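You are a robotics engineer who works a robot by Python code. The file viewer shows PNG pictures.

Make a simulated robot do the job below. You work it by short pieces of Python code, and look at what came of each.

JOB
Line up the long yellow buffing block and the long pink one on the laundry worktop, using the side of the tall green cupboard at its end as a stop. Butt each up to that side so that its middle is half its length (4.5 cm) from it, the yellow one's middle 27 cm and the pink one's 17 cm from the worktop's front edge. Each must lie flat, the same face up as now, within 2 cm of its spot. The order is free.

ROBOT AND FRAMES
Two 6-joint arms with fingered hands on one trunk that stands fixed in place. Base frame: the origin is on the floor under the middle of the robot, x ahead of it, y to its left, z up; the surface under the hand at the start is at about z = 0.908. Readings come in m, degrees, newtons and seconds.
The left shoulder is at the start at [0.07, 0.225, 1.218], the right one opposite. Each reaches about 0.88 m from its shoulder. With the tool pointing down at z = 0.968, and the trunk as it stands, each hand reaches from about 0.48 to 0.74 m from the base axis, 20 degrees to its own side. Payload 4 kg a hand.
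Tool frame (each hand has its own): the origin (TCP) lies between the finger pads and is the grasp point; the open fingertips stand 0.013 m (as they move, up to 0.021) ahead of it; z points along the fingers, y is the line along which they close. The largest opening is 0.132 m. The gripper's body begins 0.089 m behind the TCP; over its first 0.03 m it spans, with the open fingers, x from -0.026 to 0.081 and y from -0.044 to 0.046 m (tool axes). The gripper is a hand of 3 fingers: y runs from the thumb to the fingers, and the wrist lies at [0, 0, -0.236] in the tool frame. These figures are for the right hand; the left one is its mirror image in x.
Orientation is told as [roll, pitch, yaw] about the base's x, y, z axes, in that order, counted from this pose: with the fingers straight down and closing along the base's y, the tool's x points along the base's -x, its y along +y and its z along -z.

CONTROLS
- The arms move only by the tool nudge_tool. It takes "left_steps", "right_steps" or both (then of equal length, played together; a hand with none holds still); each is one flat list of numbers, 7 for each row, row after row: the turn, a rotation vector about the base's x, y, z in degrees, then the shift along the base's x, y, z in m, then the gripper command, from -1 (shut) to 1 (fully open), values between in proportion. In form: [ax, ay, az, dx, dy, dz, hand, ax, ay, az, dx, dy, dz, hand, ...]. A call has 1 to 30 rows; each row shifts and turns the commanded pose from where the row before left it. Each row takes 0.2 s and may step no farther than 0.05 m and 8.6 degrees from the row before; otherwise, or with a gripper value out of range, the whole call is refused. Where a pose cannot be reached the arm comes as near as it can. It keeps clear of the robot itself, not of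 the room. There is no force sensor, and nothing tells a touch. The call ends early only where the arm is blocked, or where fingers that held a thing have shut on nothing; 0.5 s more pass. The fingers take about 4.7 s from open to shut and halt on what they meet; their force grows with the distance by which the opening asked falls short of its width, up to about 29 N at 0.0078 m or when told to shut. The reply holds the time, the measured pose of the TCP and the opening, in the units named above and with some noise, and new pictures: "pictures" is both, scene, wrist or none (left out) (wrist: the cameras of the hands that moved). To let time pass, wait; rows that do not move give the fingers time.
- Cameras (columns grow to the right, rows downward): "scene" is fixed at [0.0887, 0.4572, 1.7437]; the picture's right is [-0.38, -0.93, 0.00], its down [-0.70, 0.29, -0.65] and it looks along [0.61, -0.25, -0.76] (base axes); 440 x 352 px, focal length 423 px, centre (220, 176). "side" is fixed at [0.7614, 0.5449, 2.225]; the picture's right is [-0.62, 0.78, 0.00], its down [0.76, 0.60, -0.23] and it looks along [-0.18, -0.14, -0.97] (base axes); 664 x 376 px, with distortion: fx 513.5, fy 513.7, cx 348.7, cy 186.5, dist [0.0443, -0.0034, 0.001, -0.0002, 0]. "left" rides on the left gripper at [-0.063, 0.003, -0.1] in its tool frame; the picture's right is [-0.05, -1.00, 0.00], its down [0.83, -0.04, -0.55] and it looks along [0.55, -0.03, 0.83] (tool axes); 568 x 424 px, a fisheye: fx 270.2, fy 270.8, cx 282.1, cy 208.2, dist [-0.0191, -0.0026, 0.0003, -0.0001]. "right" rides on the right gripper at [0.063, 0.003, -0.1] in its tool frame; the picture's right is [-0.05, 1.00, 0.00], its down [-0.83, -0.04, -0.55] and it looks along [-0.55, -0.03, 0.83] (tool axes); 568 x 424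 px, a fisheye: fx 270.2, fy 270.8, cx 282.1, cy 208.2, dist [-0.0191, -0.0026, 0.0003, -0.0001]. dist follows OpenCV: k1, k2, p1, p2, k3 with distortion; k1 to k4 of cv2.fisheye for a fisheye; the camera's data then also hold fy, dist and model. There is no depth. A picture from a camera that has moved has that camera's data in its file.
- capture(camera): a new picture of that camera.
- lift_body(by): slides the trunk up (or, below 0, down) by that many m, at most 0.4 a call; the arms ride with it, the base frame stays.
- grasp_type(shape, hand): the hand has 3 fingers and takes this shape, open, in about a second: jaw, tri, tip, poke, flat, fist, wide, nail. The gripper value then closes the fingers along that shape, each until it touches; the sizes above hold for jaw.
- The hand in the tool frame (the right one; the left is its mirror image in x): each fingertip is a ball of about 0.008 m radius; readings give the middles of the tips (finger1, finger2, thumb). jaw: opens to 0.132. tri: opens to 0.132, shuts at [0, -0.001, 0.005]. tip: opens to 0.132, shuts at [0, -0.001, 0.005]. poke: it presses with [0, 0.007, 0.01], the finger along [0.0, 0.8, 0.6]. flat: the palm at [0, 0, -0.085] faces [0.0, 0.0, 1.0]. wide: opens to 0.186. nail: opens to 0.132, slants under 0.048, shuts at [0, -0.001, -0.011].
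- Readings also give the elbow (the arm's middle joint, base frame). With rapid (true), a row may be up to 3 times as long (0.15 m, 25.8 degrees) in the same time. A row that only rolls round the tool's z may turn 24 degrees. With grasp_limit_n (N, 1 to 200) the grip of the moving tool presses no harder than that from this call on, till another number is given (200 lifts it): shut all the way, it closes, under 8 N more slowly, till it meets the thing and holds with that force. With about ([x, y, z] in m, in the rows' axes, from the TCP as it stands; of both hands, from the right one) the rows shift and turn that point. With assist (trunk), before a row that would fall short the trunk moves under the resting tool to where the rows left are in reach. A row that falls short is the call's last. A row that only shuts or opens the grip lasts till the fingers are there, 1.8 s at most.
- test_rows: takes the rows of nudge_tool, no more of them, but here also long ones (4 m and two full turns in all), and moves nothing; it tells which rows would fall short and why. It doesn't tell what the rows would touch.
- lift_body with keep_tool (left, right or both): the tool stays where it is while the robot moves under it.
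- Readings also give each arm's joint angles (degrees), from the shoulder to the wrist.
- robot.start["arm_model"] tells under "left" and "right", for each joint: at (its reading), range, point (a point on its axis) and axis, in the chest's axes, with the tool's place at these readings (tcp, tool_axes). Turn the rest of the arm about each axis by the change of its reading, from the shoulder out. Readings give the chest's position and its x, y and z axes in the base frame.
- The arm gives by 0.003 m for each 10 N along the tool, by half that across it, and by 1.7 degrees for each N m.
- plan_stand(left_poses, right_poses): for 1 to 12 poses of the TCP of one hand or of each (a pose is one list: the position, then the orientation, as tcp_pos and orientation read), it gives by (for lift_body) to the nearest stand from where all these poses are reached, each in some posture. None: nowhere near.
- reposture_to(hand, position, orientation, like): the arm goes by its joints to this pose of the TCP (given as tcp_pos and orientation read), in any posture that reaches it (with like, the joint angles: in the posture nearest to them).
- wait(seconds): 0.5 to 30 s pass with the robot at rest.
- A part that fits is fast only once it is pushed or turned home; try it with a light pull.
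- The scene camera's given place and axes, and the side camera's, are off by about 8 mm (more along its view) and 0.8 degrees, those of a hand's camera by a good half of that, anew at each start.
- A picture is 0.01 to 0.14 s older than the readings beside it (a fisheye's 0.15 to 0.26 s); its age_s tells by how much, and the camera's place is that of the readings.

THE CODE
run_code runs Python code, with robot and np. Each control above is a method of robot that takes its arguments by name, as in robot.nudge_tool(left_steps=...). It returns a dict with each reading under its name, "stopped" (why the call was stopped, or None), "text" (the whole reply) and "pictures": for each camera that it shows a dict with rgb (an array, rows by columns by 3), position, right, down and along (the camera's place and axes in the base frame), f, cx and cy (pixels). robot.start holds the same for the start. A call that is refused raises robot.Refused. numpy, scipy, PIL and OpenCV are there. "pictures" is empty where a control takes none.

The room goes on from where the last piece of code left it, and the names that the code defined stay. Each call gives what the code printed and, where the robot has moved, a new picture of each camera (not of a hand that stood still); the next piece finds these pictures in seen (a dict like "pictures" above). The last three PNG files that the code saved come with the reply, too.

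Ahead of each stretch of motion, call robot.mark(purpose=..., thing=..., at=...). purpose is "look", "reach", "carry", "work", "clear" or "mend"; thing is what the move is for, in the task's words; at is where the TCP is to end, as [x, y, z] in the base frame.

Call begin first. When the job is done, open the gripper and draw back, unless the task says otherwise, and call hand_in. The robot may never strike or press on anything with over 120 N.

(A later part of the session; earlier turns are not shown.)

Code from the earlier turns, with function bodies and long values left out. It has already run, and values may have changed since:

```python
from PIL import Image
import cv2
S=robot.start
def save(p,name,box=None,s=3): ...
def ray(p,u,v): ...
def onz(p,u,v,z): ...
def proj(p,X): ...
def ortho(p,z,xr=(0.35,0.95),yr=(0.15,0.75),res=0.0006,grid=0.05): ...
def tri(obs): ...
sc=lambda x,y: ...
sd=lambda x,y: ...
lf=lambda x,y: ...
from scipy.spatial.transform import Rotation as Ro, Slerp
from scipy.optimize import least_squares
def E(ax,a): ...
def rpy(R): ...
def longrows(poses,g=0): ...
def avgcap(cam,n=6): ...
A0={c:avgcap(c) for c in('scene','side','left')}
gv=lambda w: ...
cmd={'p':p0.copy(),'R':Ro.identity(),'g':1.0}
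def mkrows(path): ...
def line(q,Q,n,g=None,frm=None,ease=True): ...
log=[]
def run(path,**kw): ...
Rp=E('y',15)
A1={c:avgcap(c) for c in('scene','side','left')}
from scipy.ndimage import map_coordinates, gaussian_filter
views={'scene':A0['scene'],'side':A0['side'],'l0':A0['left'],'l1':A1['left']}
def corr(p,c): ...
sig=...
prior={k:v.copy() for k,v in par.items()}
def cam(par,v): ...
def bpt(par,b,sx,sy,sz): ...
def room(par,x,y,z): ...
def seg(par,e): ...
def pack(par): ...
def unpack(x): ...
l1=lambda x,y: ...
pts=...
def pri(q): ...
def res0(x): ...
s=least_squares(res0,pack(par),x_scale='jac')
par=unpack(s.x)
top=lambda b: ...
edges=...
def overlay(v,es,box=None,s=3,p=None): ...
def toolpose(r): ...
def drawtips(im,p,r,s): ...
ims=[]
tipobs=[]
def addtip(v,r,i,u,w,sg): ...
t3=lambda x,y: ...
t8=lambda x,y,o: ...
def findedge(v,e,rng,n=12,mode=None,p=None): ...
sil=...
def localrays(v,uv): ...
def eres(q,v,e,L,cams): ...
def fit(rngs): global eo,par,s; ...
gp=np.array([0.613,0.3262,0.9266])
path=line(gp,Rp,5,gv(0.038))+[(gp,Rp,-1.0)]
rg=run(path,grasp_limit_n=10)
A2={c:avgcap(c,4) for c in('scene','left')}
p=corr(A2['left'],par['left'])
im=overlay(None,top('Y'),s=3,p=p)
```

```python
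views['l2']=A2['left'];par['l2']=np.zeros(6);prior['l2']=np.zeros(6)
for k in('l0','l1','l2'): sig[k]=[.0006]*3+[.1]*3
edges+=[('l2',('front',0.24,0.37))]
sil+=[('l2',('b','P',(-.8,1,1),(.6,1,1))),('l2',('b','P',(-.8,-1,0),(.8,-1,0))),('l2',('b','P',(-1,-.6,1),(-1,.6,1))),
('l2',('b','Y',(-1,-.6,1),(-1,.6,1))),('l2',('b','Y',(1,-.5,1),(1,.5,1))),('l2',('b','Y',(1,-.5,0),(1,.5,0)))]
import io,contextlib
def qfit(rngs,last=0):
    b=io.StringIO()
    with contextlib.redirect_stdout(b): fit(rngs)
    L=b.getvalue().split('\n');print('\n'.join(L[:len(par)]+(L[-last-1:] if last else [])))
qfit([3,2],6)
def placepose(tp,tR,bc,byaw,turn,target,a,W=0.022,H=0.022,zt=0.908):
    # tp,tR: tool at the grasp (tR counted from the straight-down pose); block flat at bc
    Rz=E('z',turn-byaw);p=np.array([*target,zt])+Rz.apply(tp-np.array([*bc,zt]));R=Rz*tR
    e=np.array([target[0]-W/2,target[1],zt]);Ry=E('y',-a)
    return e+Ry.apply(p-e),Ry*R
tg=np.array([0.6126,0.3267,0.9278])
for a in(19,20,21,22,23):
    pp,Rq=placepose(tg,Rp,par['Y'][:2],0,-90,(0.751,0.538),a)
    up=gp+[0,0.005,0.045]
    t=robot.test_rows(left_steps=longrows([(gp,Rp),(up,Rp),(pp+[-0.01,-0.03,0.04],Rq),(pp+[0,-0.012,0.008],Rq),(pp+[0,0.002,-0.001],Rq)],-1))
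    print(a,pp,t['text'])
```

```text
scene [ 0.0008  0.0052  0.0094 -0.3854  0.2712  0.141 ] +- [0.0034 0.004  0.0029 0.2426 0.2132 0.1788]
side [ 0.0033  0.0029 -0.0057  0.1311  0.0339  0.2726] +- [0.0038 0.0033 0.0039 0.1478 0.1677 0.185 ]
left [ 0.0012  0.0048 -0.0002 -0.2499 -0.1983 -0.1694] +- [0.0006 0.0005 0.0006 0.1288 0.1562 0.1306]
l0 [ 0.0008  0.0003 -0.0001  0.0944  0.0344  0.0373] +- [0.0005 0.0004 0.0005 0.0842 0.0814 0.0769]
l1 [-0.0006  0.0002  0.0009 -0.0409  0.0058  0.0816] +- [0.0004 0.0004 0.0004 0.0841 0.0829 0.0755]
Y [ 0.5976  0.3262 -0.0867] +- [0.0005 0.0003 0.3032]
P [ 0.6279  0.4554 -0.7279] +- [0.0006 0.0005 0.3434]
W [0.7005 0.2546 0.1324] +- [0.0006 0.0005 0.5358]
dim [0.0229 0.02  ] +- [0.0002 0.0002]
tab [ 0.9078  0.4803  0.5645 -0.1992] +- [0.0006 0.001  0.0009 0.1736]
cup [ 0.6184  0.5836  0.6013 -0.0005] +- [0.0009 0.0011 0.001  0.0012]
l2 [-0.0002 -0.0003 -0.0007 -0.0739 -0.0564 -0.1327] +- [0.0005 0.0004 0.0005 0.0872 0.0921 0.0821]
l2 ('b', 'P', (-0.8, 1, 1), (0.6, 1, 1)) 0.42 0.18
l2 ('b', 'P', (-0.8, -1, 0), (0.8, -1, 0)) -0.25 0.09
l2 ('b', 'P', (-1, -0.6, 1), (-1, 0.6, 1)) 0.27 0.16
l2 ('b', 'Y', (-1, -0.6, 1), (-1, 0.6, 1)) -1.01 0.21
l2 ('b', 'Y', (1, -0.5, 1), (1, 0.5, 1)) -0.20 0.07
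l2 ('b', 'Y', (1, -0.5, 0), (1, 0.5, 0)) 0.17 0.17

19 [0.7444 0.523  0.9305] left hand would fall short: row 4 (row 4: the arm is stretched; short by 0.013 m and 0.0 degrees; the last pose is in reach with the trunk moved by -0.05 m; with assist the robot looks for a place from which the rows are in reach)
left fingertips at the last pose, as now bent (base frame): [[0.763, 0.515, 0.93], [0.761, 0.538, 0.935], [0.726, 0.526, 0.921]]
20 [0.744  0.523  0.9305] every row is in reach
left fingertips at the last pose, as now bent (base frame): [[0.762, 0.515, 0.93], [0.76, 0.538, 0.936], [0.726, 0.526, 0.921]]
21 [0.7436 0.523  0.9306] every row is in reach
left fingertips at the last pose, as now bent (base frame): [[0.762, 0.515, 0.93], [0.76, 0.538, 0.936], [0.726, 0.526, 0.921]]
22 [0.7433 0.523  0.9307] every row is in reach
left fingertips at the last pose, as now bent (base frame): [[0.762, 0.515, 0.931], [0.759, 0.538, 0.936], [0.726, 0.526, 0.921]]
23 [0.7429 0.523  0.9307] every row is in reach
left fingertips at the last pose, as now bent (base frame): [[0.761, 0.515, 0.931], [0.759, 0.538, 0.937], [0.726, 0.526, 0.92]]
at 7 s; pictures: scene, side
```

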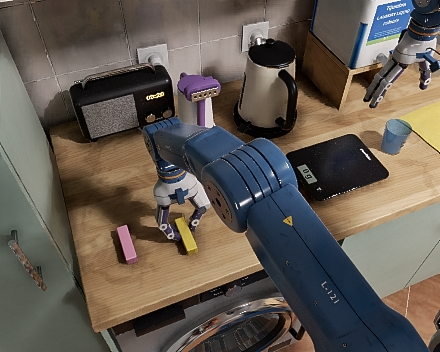

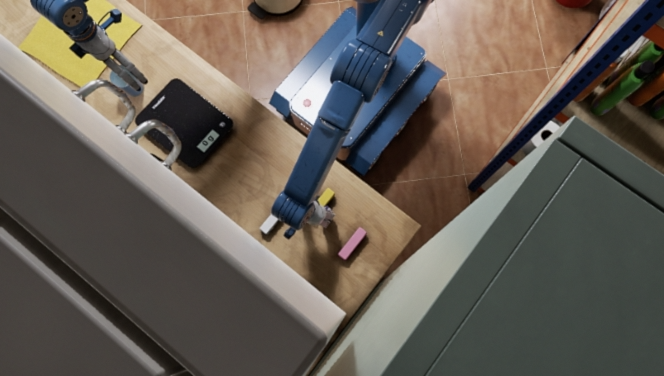

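```python
from scipy.interpolate import PchipInterpolator as PI
def spline(keys,g=None):
    # keys: (row, pos, R) after the present commanded pose
    g=cmd['g'] if g is None else g
    ks=[(0,cmd['p'],cmd['R'])]+keys;t=[k[0] for k in ks]
    fp=PI(t,np.array([k[1] for k in ks]));fr=PI(t,np.array([(k[2]*cmd['R'].inv()).as_rotvec() for k in ks]))
    return [(fp(i),Ro.from_rotvec(fr(i))*cmd['R'],g) for i in range(1,t[-1]+1)]
def boxpts(c,yaw=0):
    g=np.array([[x,y,z] for x in np.linspace(-.045,.045,19) for y in(-.0115,0,.0115) for z in(0,.011,.022)])
    return E('z',yaw).apply(g)+[c[0],c[1],0.908]
from scipy.spatial.distance import cdist
aY=22
ppY,RqY=placepose(tg,Rp,par['Y'][:2],0,-90,(0.751,0.5385),aY)
preY=ppY+[0,-0.012,0.006]
rv=(RqY*Rp.inv()).as_rotvec();Rs=lambda s:Ro.from_rotvec(rv*s)*Rp
path=spline([(3,gp+[0.002,0.003,0.035],Rs(0.01)),(10,np.array([0.685,0.42,0.98]),Rs(0.52)),(16,ppY+[-0.004,-0.025,0.028],Rs(0.96)),(19,preY,RqY)])
held=Rp.inv().apply(boxpts(par['Y'])-tg)
for q,Q,g in path:
    B=q+Q.apply(held);print(q,'pink %.3f white %.3f wall %.3f low %.3f'%(cdist(B,boxpts(par['P'])).min(),cdist(B,boxpts(par['W'])).min(),0.5835-B[:,1].max(),B[:,2].min()-0.908))
t=robot.test_rows(left_steps=mkrows(path))['text'];print(t)
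assert t.startswith('every')
robot.mark(purpose='carry',thing='long yellow buffing block',at=ppY.tolist())
rc=run(path)
A3={c:avgcap(c,4) for c in('scene','left','side')}
save(A3['left'],'left.png',(60,0,500,330),3)
save(A3['scene'],'scene.png',(20,120,180,280),6)
save(A3['side'],'side.png',(280,220,420,340),7)
```

```text
[0.6133 0.3266 0.941 ] pink 0.106 white 0.050 wall 0.246 low 0.013
[0.614  0.3277 0.9536] pink 0.105 white 0.051 wall 0.244 low 0.026
[0.615  0.3292 0.9616] pink 0.104 white 0.053 wall 0.242 low 0.034
[0.6185 0.3339 0.9661] pink 0.098 white 0.057 wall 0.235 low 0.038
[0.6261 0.3436 0.97  ] pink 0.084 white 0.065 wall 0.220 low 0.040
[0.6367 0.357  0.9734] pink 0.064 white 0.077 wall 0.200 low 0.042
[0.649  0.3727 0.9762] pink 0.044 white 0.089 wall 0.177 low 0.044
[0.6619 0.3894 0.9783] pink 0.029 white 0.103 wall 0.152 low 0.045
[0.6743 0.4056 0.9796] pink 0.025 white 0.117 wall 0.130 low 0.045
[0.685 0.42  0.98 ] pink 0.024 white 0.129 wall 0.111 low 0.046
[0.6953 0.434  0.9791] pink 0.023 white 0.141 wall 0.093 low 0.045
[0.7065 0.4492 0.9767] pink 0.027 white 0.155 wall 0.075 low 0.042
[0.7176 0.4644 0.9731] pink 0.041 white 0.169 wall 0.058 low 0.039
[0.7275 0.4785 0.9686] pink 0.053 white 0.182 wall 0.043 low 0.036
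[0.7351 0.4902 0.9637] pink 0.060 white 0.194 wall 0.032 low 0.032
[0.7393 0.4985 0.9587] pink 0.062 white 0.202 wall 0.024 low 0.027
[0.7412 0.5043 0.9527] pink 0.061 white 0.208 wall 0.019 low 0.021
[0.7427 0.5089 0.9451] pink 0.061 white 0.213 wall 0.015 low 0.014
[0.7433 0.5115 0.9367] pink 0.060 white 0.215 wall 0.012 low 0.006
Traceback (most recent call last):
  File "code10", line 20, in <module>
    t=robot.test_rows(left_steps=mkrows(path))['text'];print(t)
                                 ~~~~~~^^^^^^
  File "code4", line 15, in mkrows
    assert np.linalg.norm(rv)<8.6 and np.linalg.norm(d)<0.05,(rv,d)
           ^^^^^^^^^^^^^^^^^^^^^^^^^^^^^^^^^^^^^^^^^^^^^^^^^
AssertionError: (array([ 1.6359, -1.6359, -8.4159]), array([0.0129, 0.0167, 0.0021]))
at 7 s; pictures: none, as the robot has not moved
```

```python
path=spline([(3,gp+[0.002,0.003,0.035],Rs(0.02)),(11,np.array([0.688,0.425,0.98]),Rs(0.55)),(17,ppY+[-0.004,-0.025,0.028],Rs(0.96)),(20,preY,RqY)])
print(min(cdist(q+Q.apply(held),boxpts(par['P'])).min() for q,Q,g in path))
t=robot.test_rows(left_steps=mkrows(path))['text'];print(t)
assert t.startswith('every')
robot.mark(purpose='carry',thing='long yellow buffing block',at=ppY.tolist())
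rc=run(path)
A3={c:avgcap(c,4) for c in('scene','left','side')}
save(A3['left'],'left.png',(60,0,500,330),3)
save(A3['scene'],'scene.png',(20,120,180,280),6)
save(A3['side'],'side.png',(280,220,420,340),7)
```

```text
0.023472136858649562
every row is in reach
left fingertips at the last pose, as now bent (base frame): [[0.762, 0.501, 0.938], [0.76, 0.525, 0.943], [0.726, 0.513, 0.928]]
stopped stopped in row 10 (left hand): the held thing left the tool; the commanded pose is now the measured one cmd [0.7433 0.5115 0.9367] [ 22.6985  13.8849 -84.2681]
time: 9.2
left_tcp_pos: [0.6656, 0.3984, 0.9795]
left_orientation: [8.1, 10.7, -34.2]
left_grip_width: 0.0053
left_shape: jaw
left_fingertips: [[-0.0119, 0.0124, 0.0048], [0.0122, 0.0111, 0.0042], [0.0001, -0.0102, 0.0038]]
left_joint angles: [116.6, 13.0, 0.0, 51.7, -20.7, -66.3, 52.4]
left_elbow: [0.3649, 0.2958, 1.3339]
left joints allow a turn about the tool's z of: [220.0, -120.0]
trunk travel left (down, up): [-0.751, 0.089]
chest position: [0.0233, -0.0001, 1.2178]
chest axes: [[0.9998, 0.0, -0.0193], [0.0, 1.0, -0.0003], [0.0193, 0.0003, 0.9998]]
stopped in row 10 (left hand): the held thing left the tool; the commanded pose is now the measured one
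at 9 s; pictures: scene, left, side, left.png, scene.png, side.png
```

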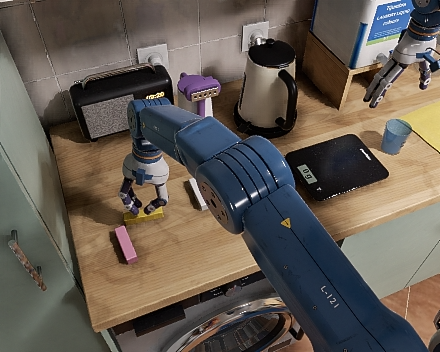

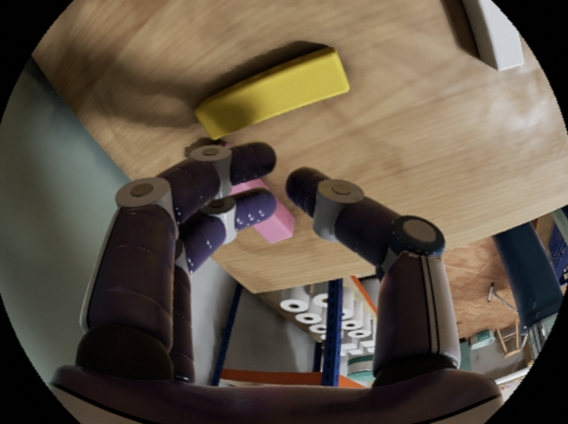

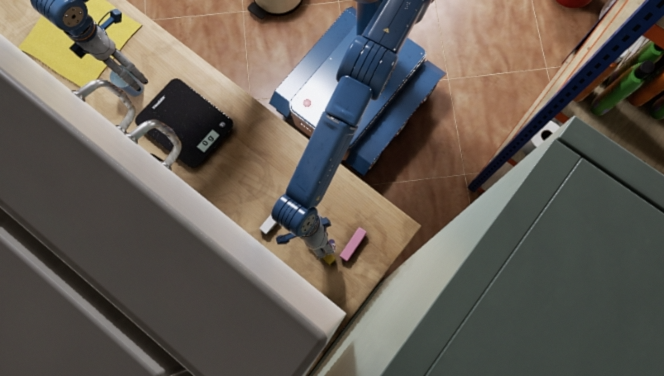

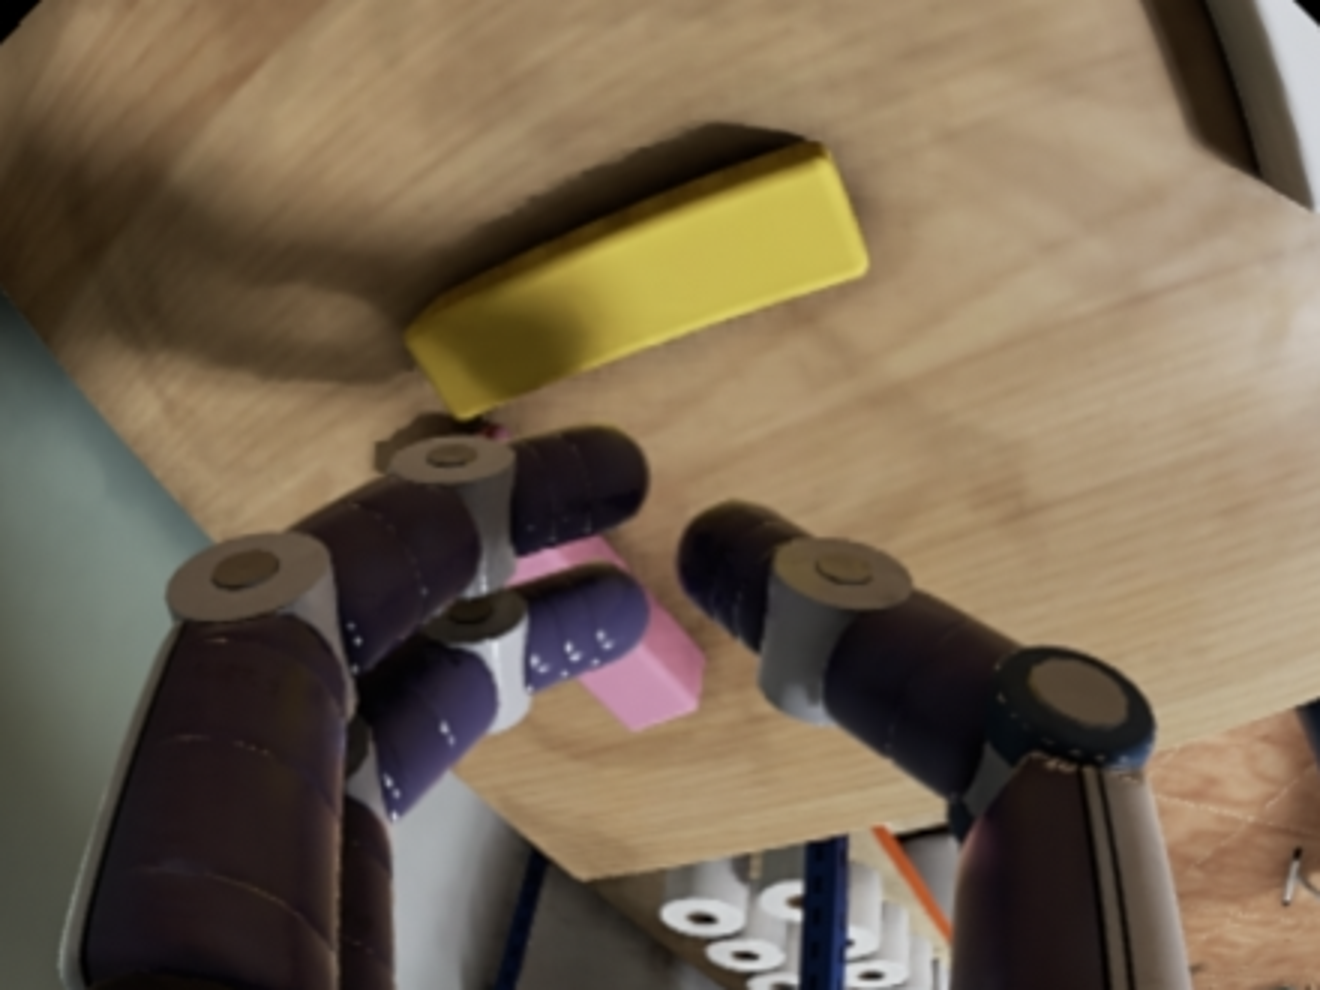

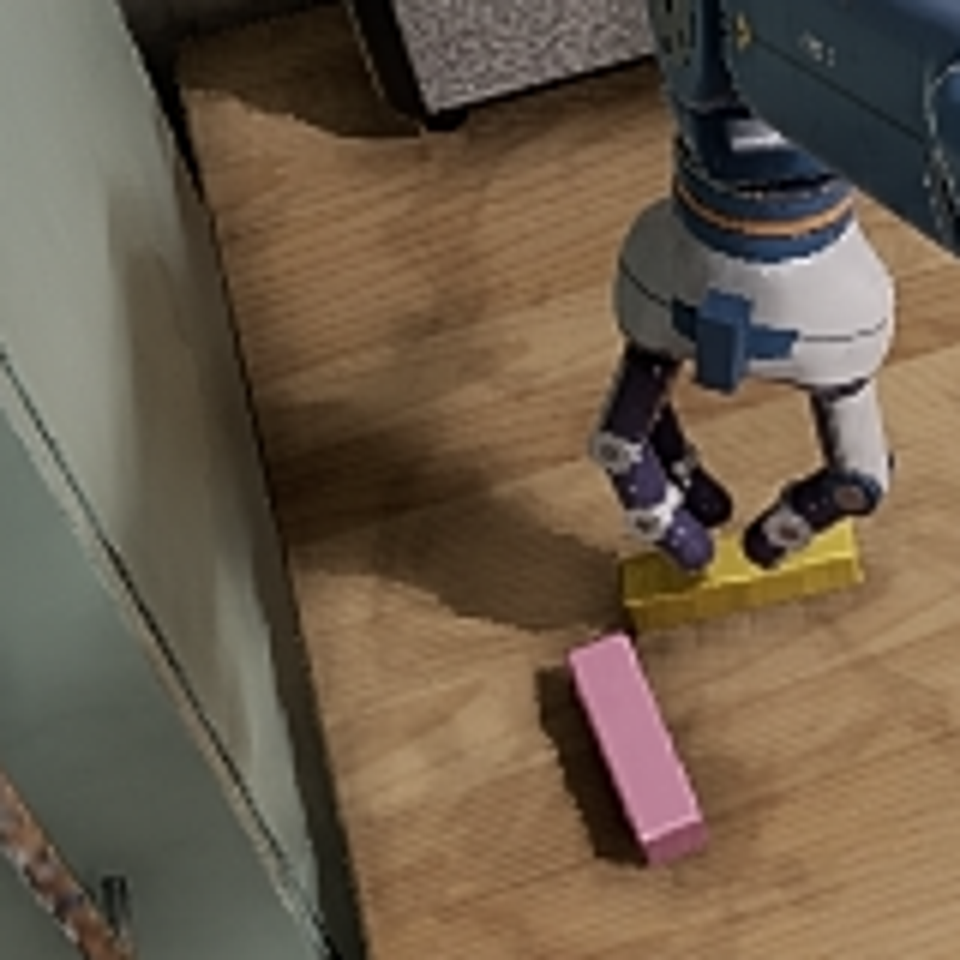

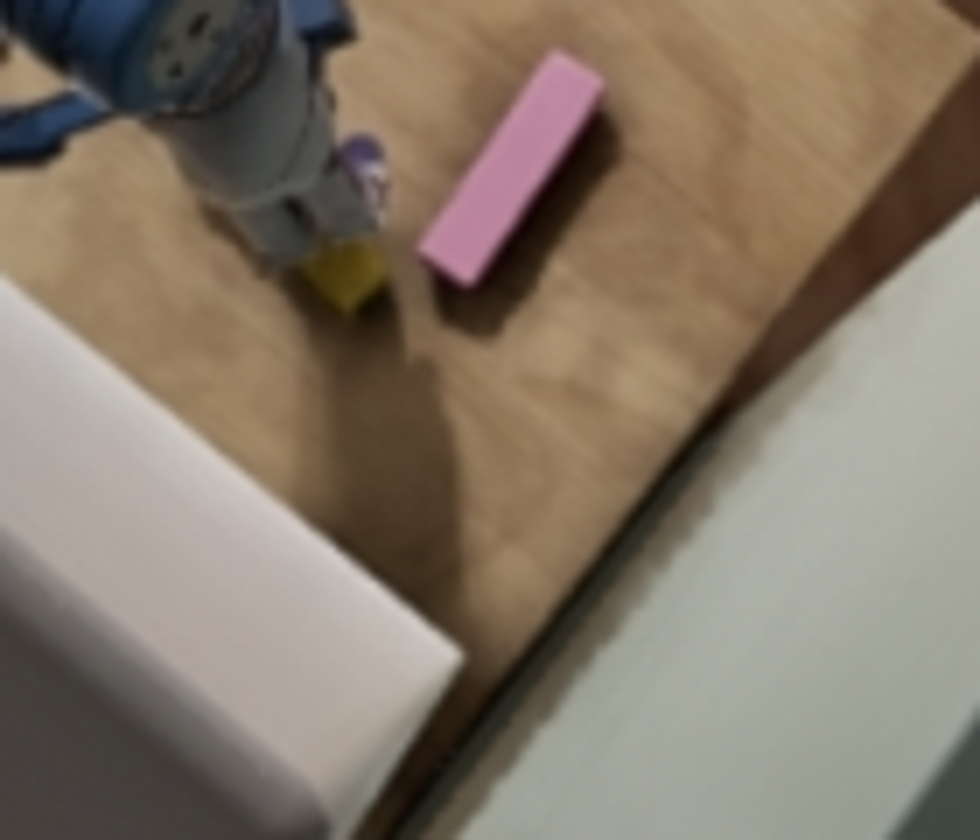

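```python
cmd['p']=np.array(rc['left_tcp_pos']);cmd['R']=Ro.from_euler('xyz',rc['left_orientation'],degrees=True)
A3={c:avgcap(c,n) for c,n in(('scene',12),('left',30),('side',8))}
print(A3['left']['sd'])
p3=corr(A3['left'],par['left'])
Image.fromarray(ortho(p3,0.929,(0.56,0.76),(0.33,0.53),0.0002,0.01)).save('o3.png')
def enh(p,box,s=5):
    im=p['rgbf'][box[1]:box[3],box[0]:box[2]]
    g=im[...,:2].mean(-1);h=g-gaussian_filter(g,3)
    e=np.clip(128+h*25,0,255).astype(np.uint8)
    a=cv2.resize(im.astype(np.uint8),None,fx=s,fy=s,interpolation=cv2.INTER_CUBIC);b=cv2.resize(np.dstack([e]*3),None,fx=s,fy=s,interpolation=cv2.INTER_CUBIC)
    return a,b
Image.fromarray(np.vstack(enh(A3['left'],(180,35,365,150),6))).save('e3.png')
Image.fromarray(np.hstack(enh(A2['left'],(245,95,330,270),5)+enh(A1['left'],(250,60,315,235),5))).save('e2.png')
```

```text
[0. 0. 0.]
at 9 s; pictures: o3.png, e3.png, e2.png
```

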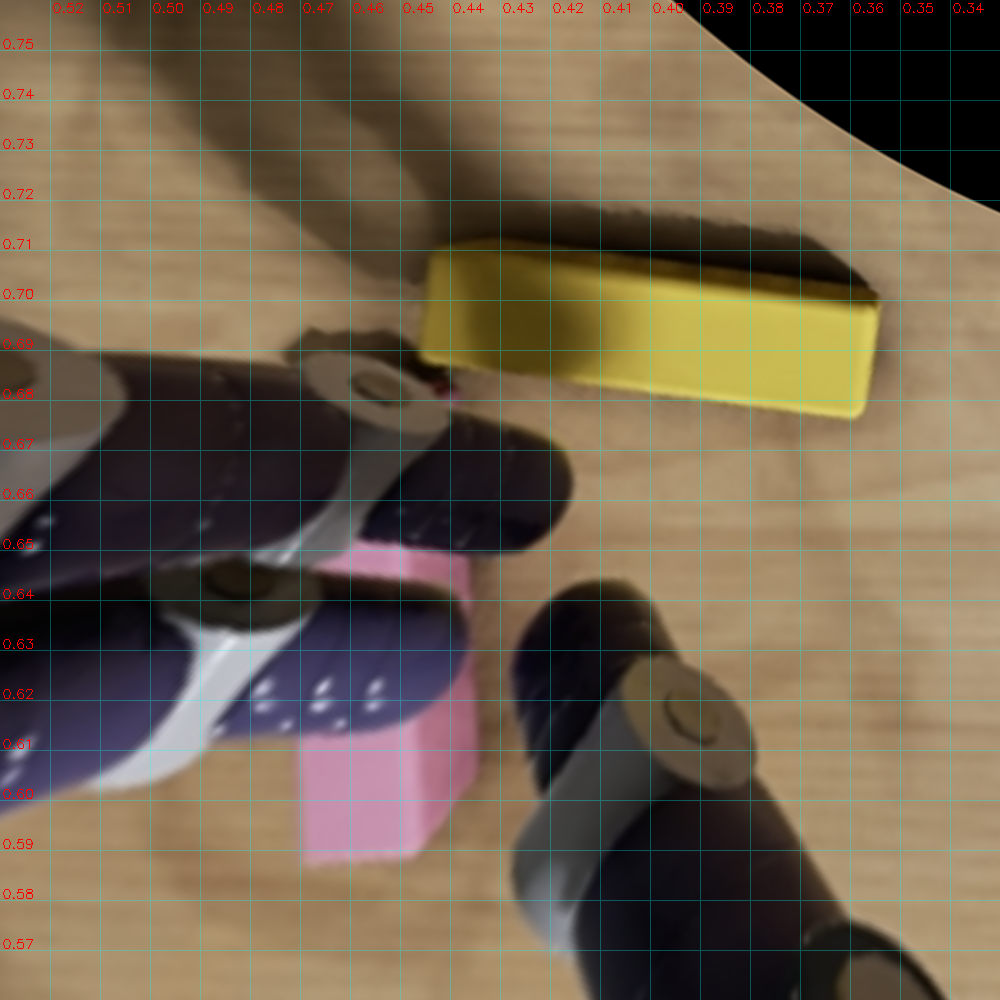

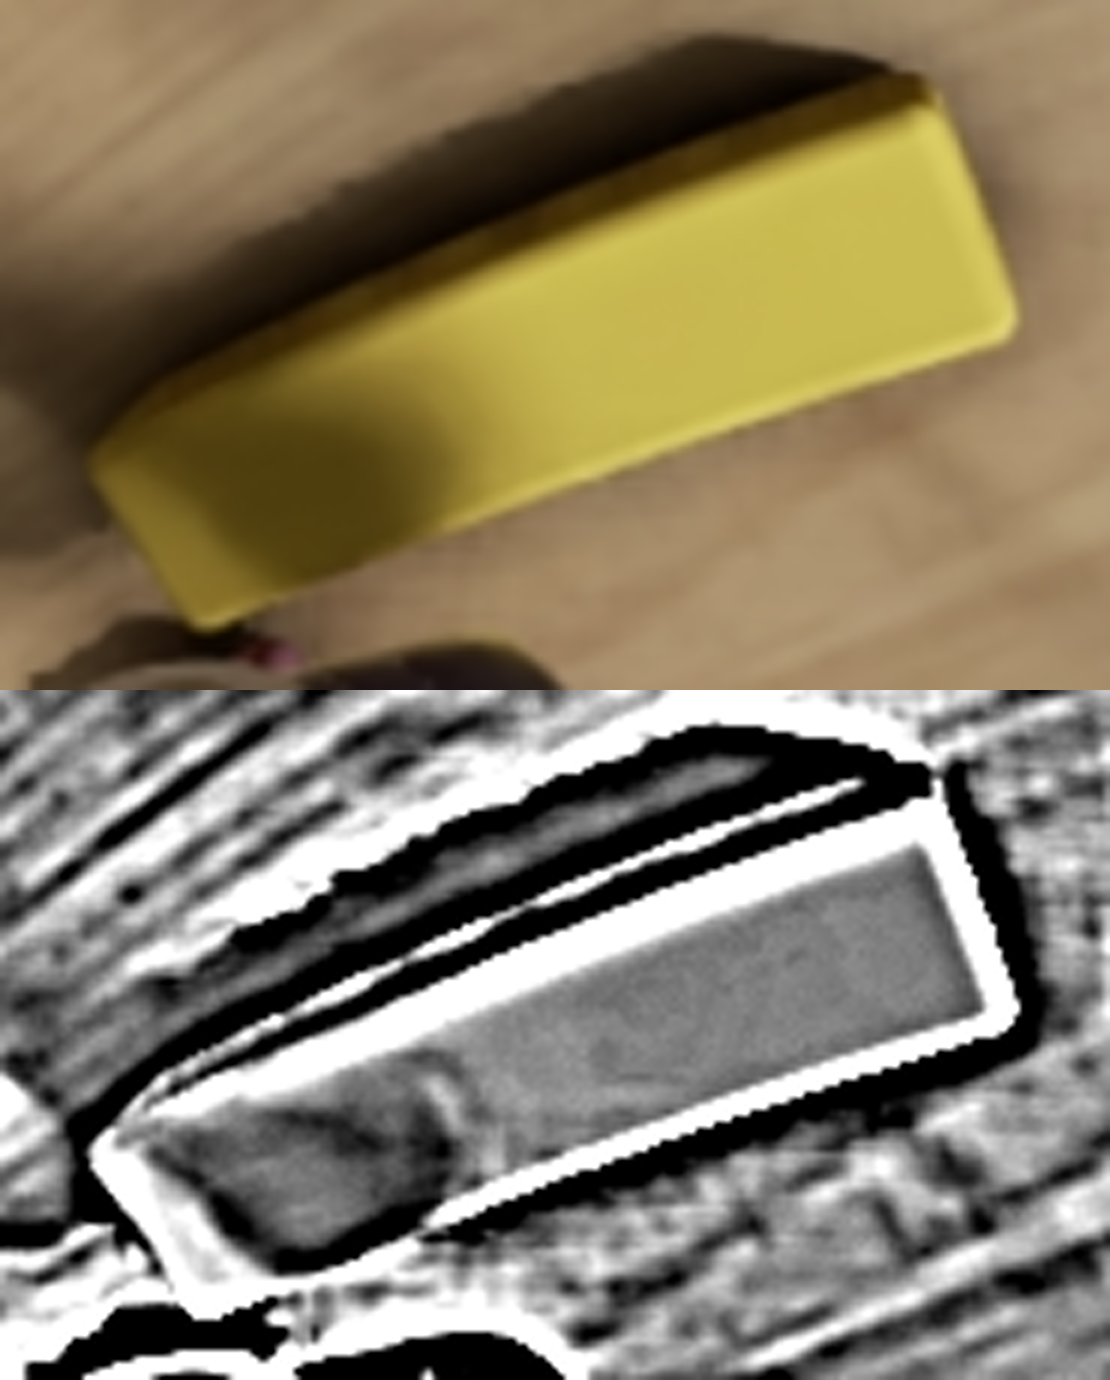

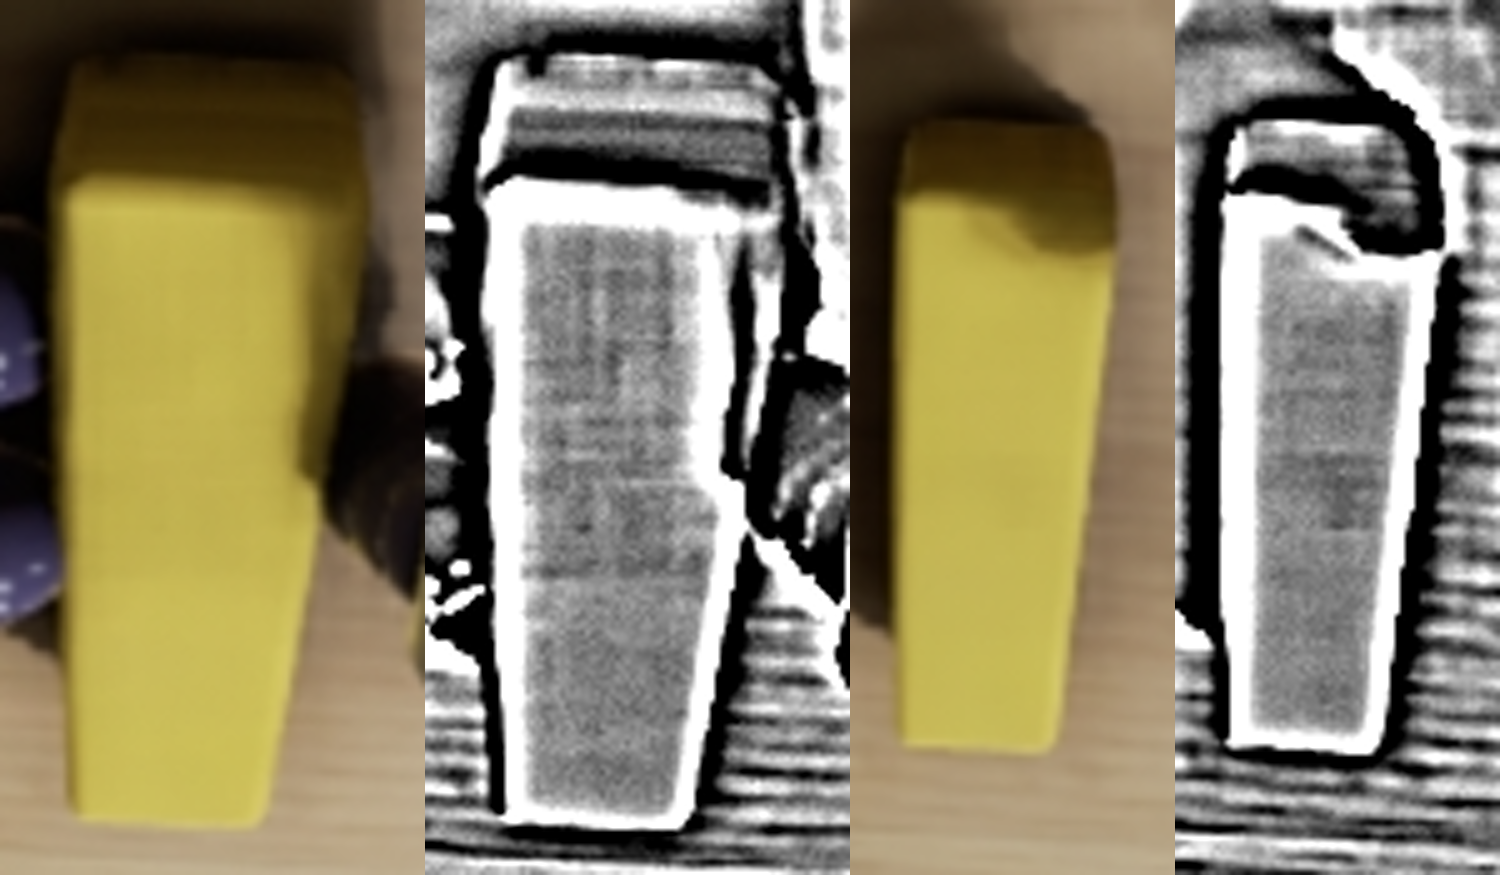

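```python
views['l3']=A3['left'];views['scene3']=A3['scene'];views['side3']=A3['side']
par['l3']=np.zeros(6);prior['l3']=np.zeros(6);sig['l3']=sig['l2']
def big(p,box,s,gamma=0.7):
    im=(p['rgbf'][box[1]:box[3],box[0]:box[2]]/255)**gamma*255
    return np.clip(cv2.resize(im,None,fx=s,fy=s,interpolation=cv2.INTER_CUBIC),0,255).astype(np.uint8)
Image.fromarray(np.hstack([big(A2['left'],(0,60,115,225),6),big(A2['left'],(415,0,530,165),6)])).save('a.png')
Image.fromarray(big(A2['left'],(215,95,355,225),8)).save('b.png')
Image.fromarray(np.vstack([big(A0['scene'],(100,165,230,270),7),big(A3['scene'],(100,165,230,270),7)])).save('c.png')
```

```text
at 9 s; pictures: a.png, b.png, c.png
```

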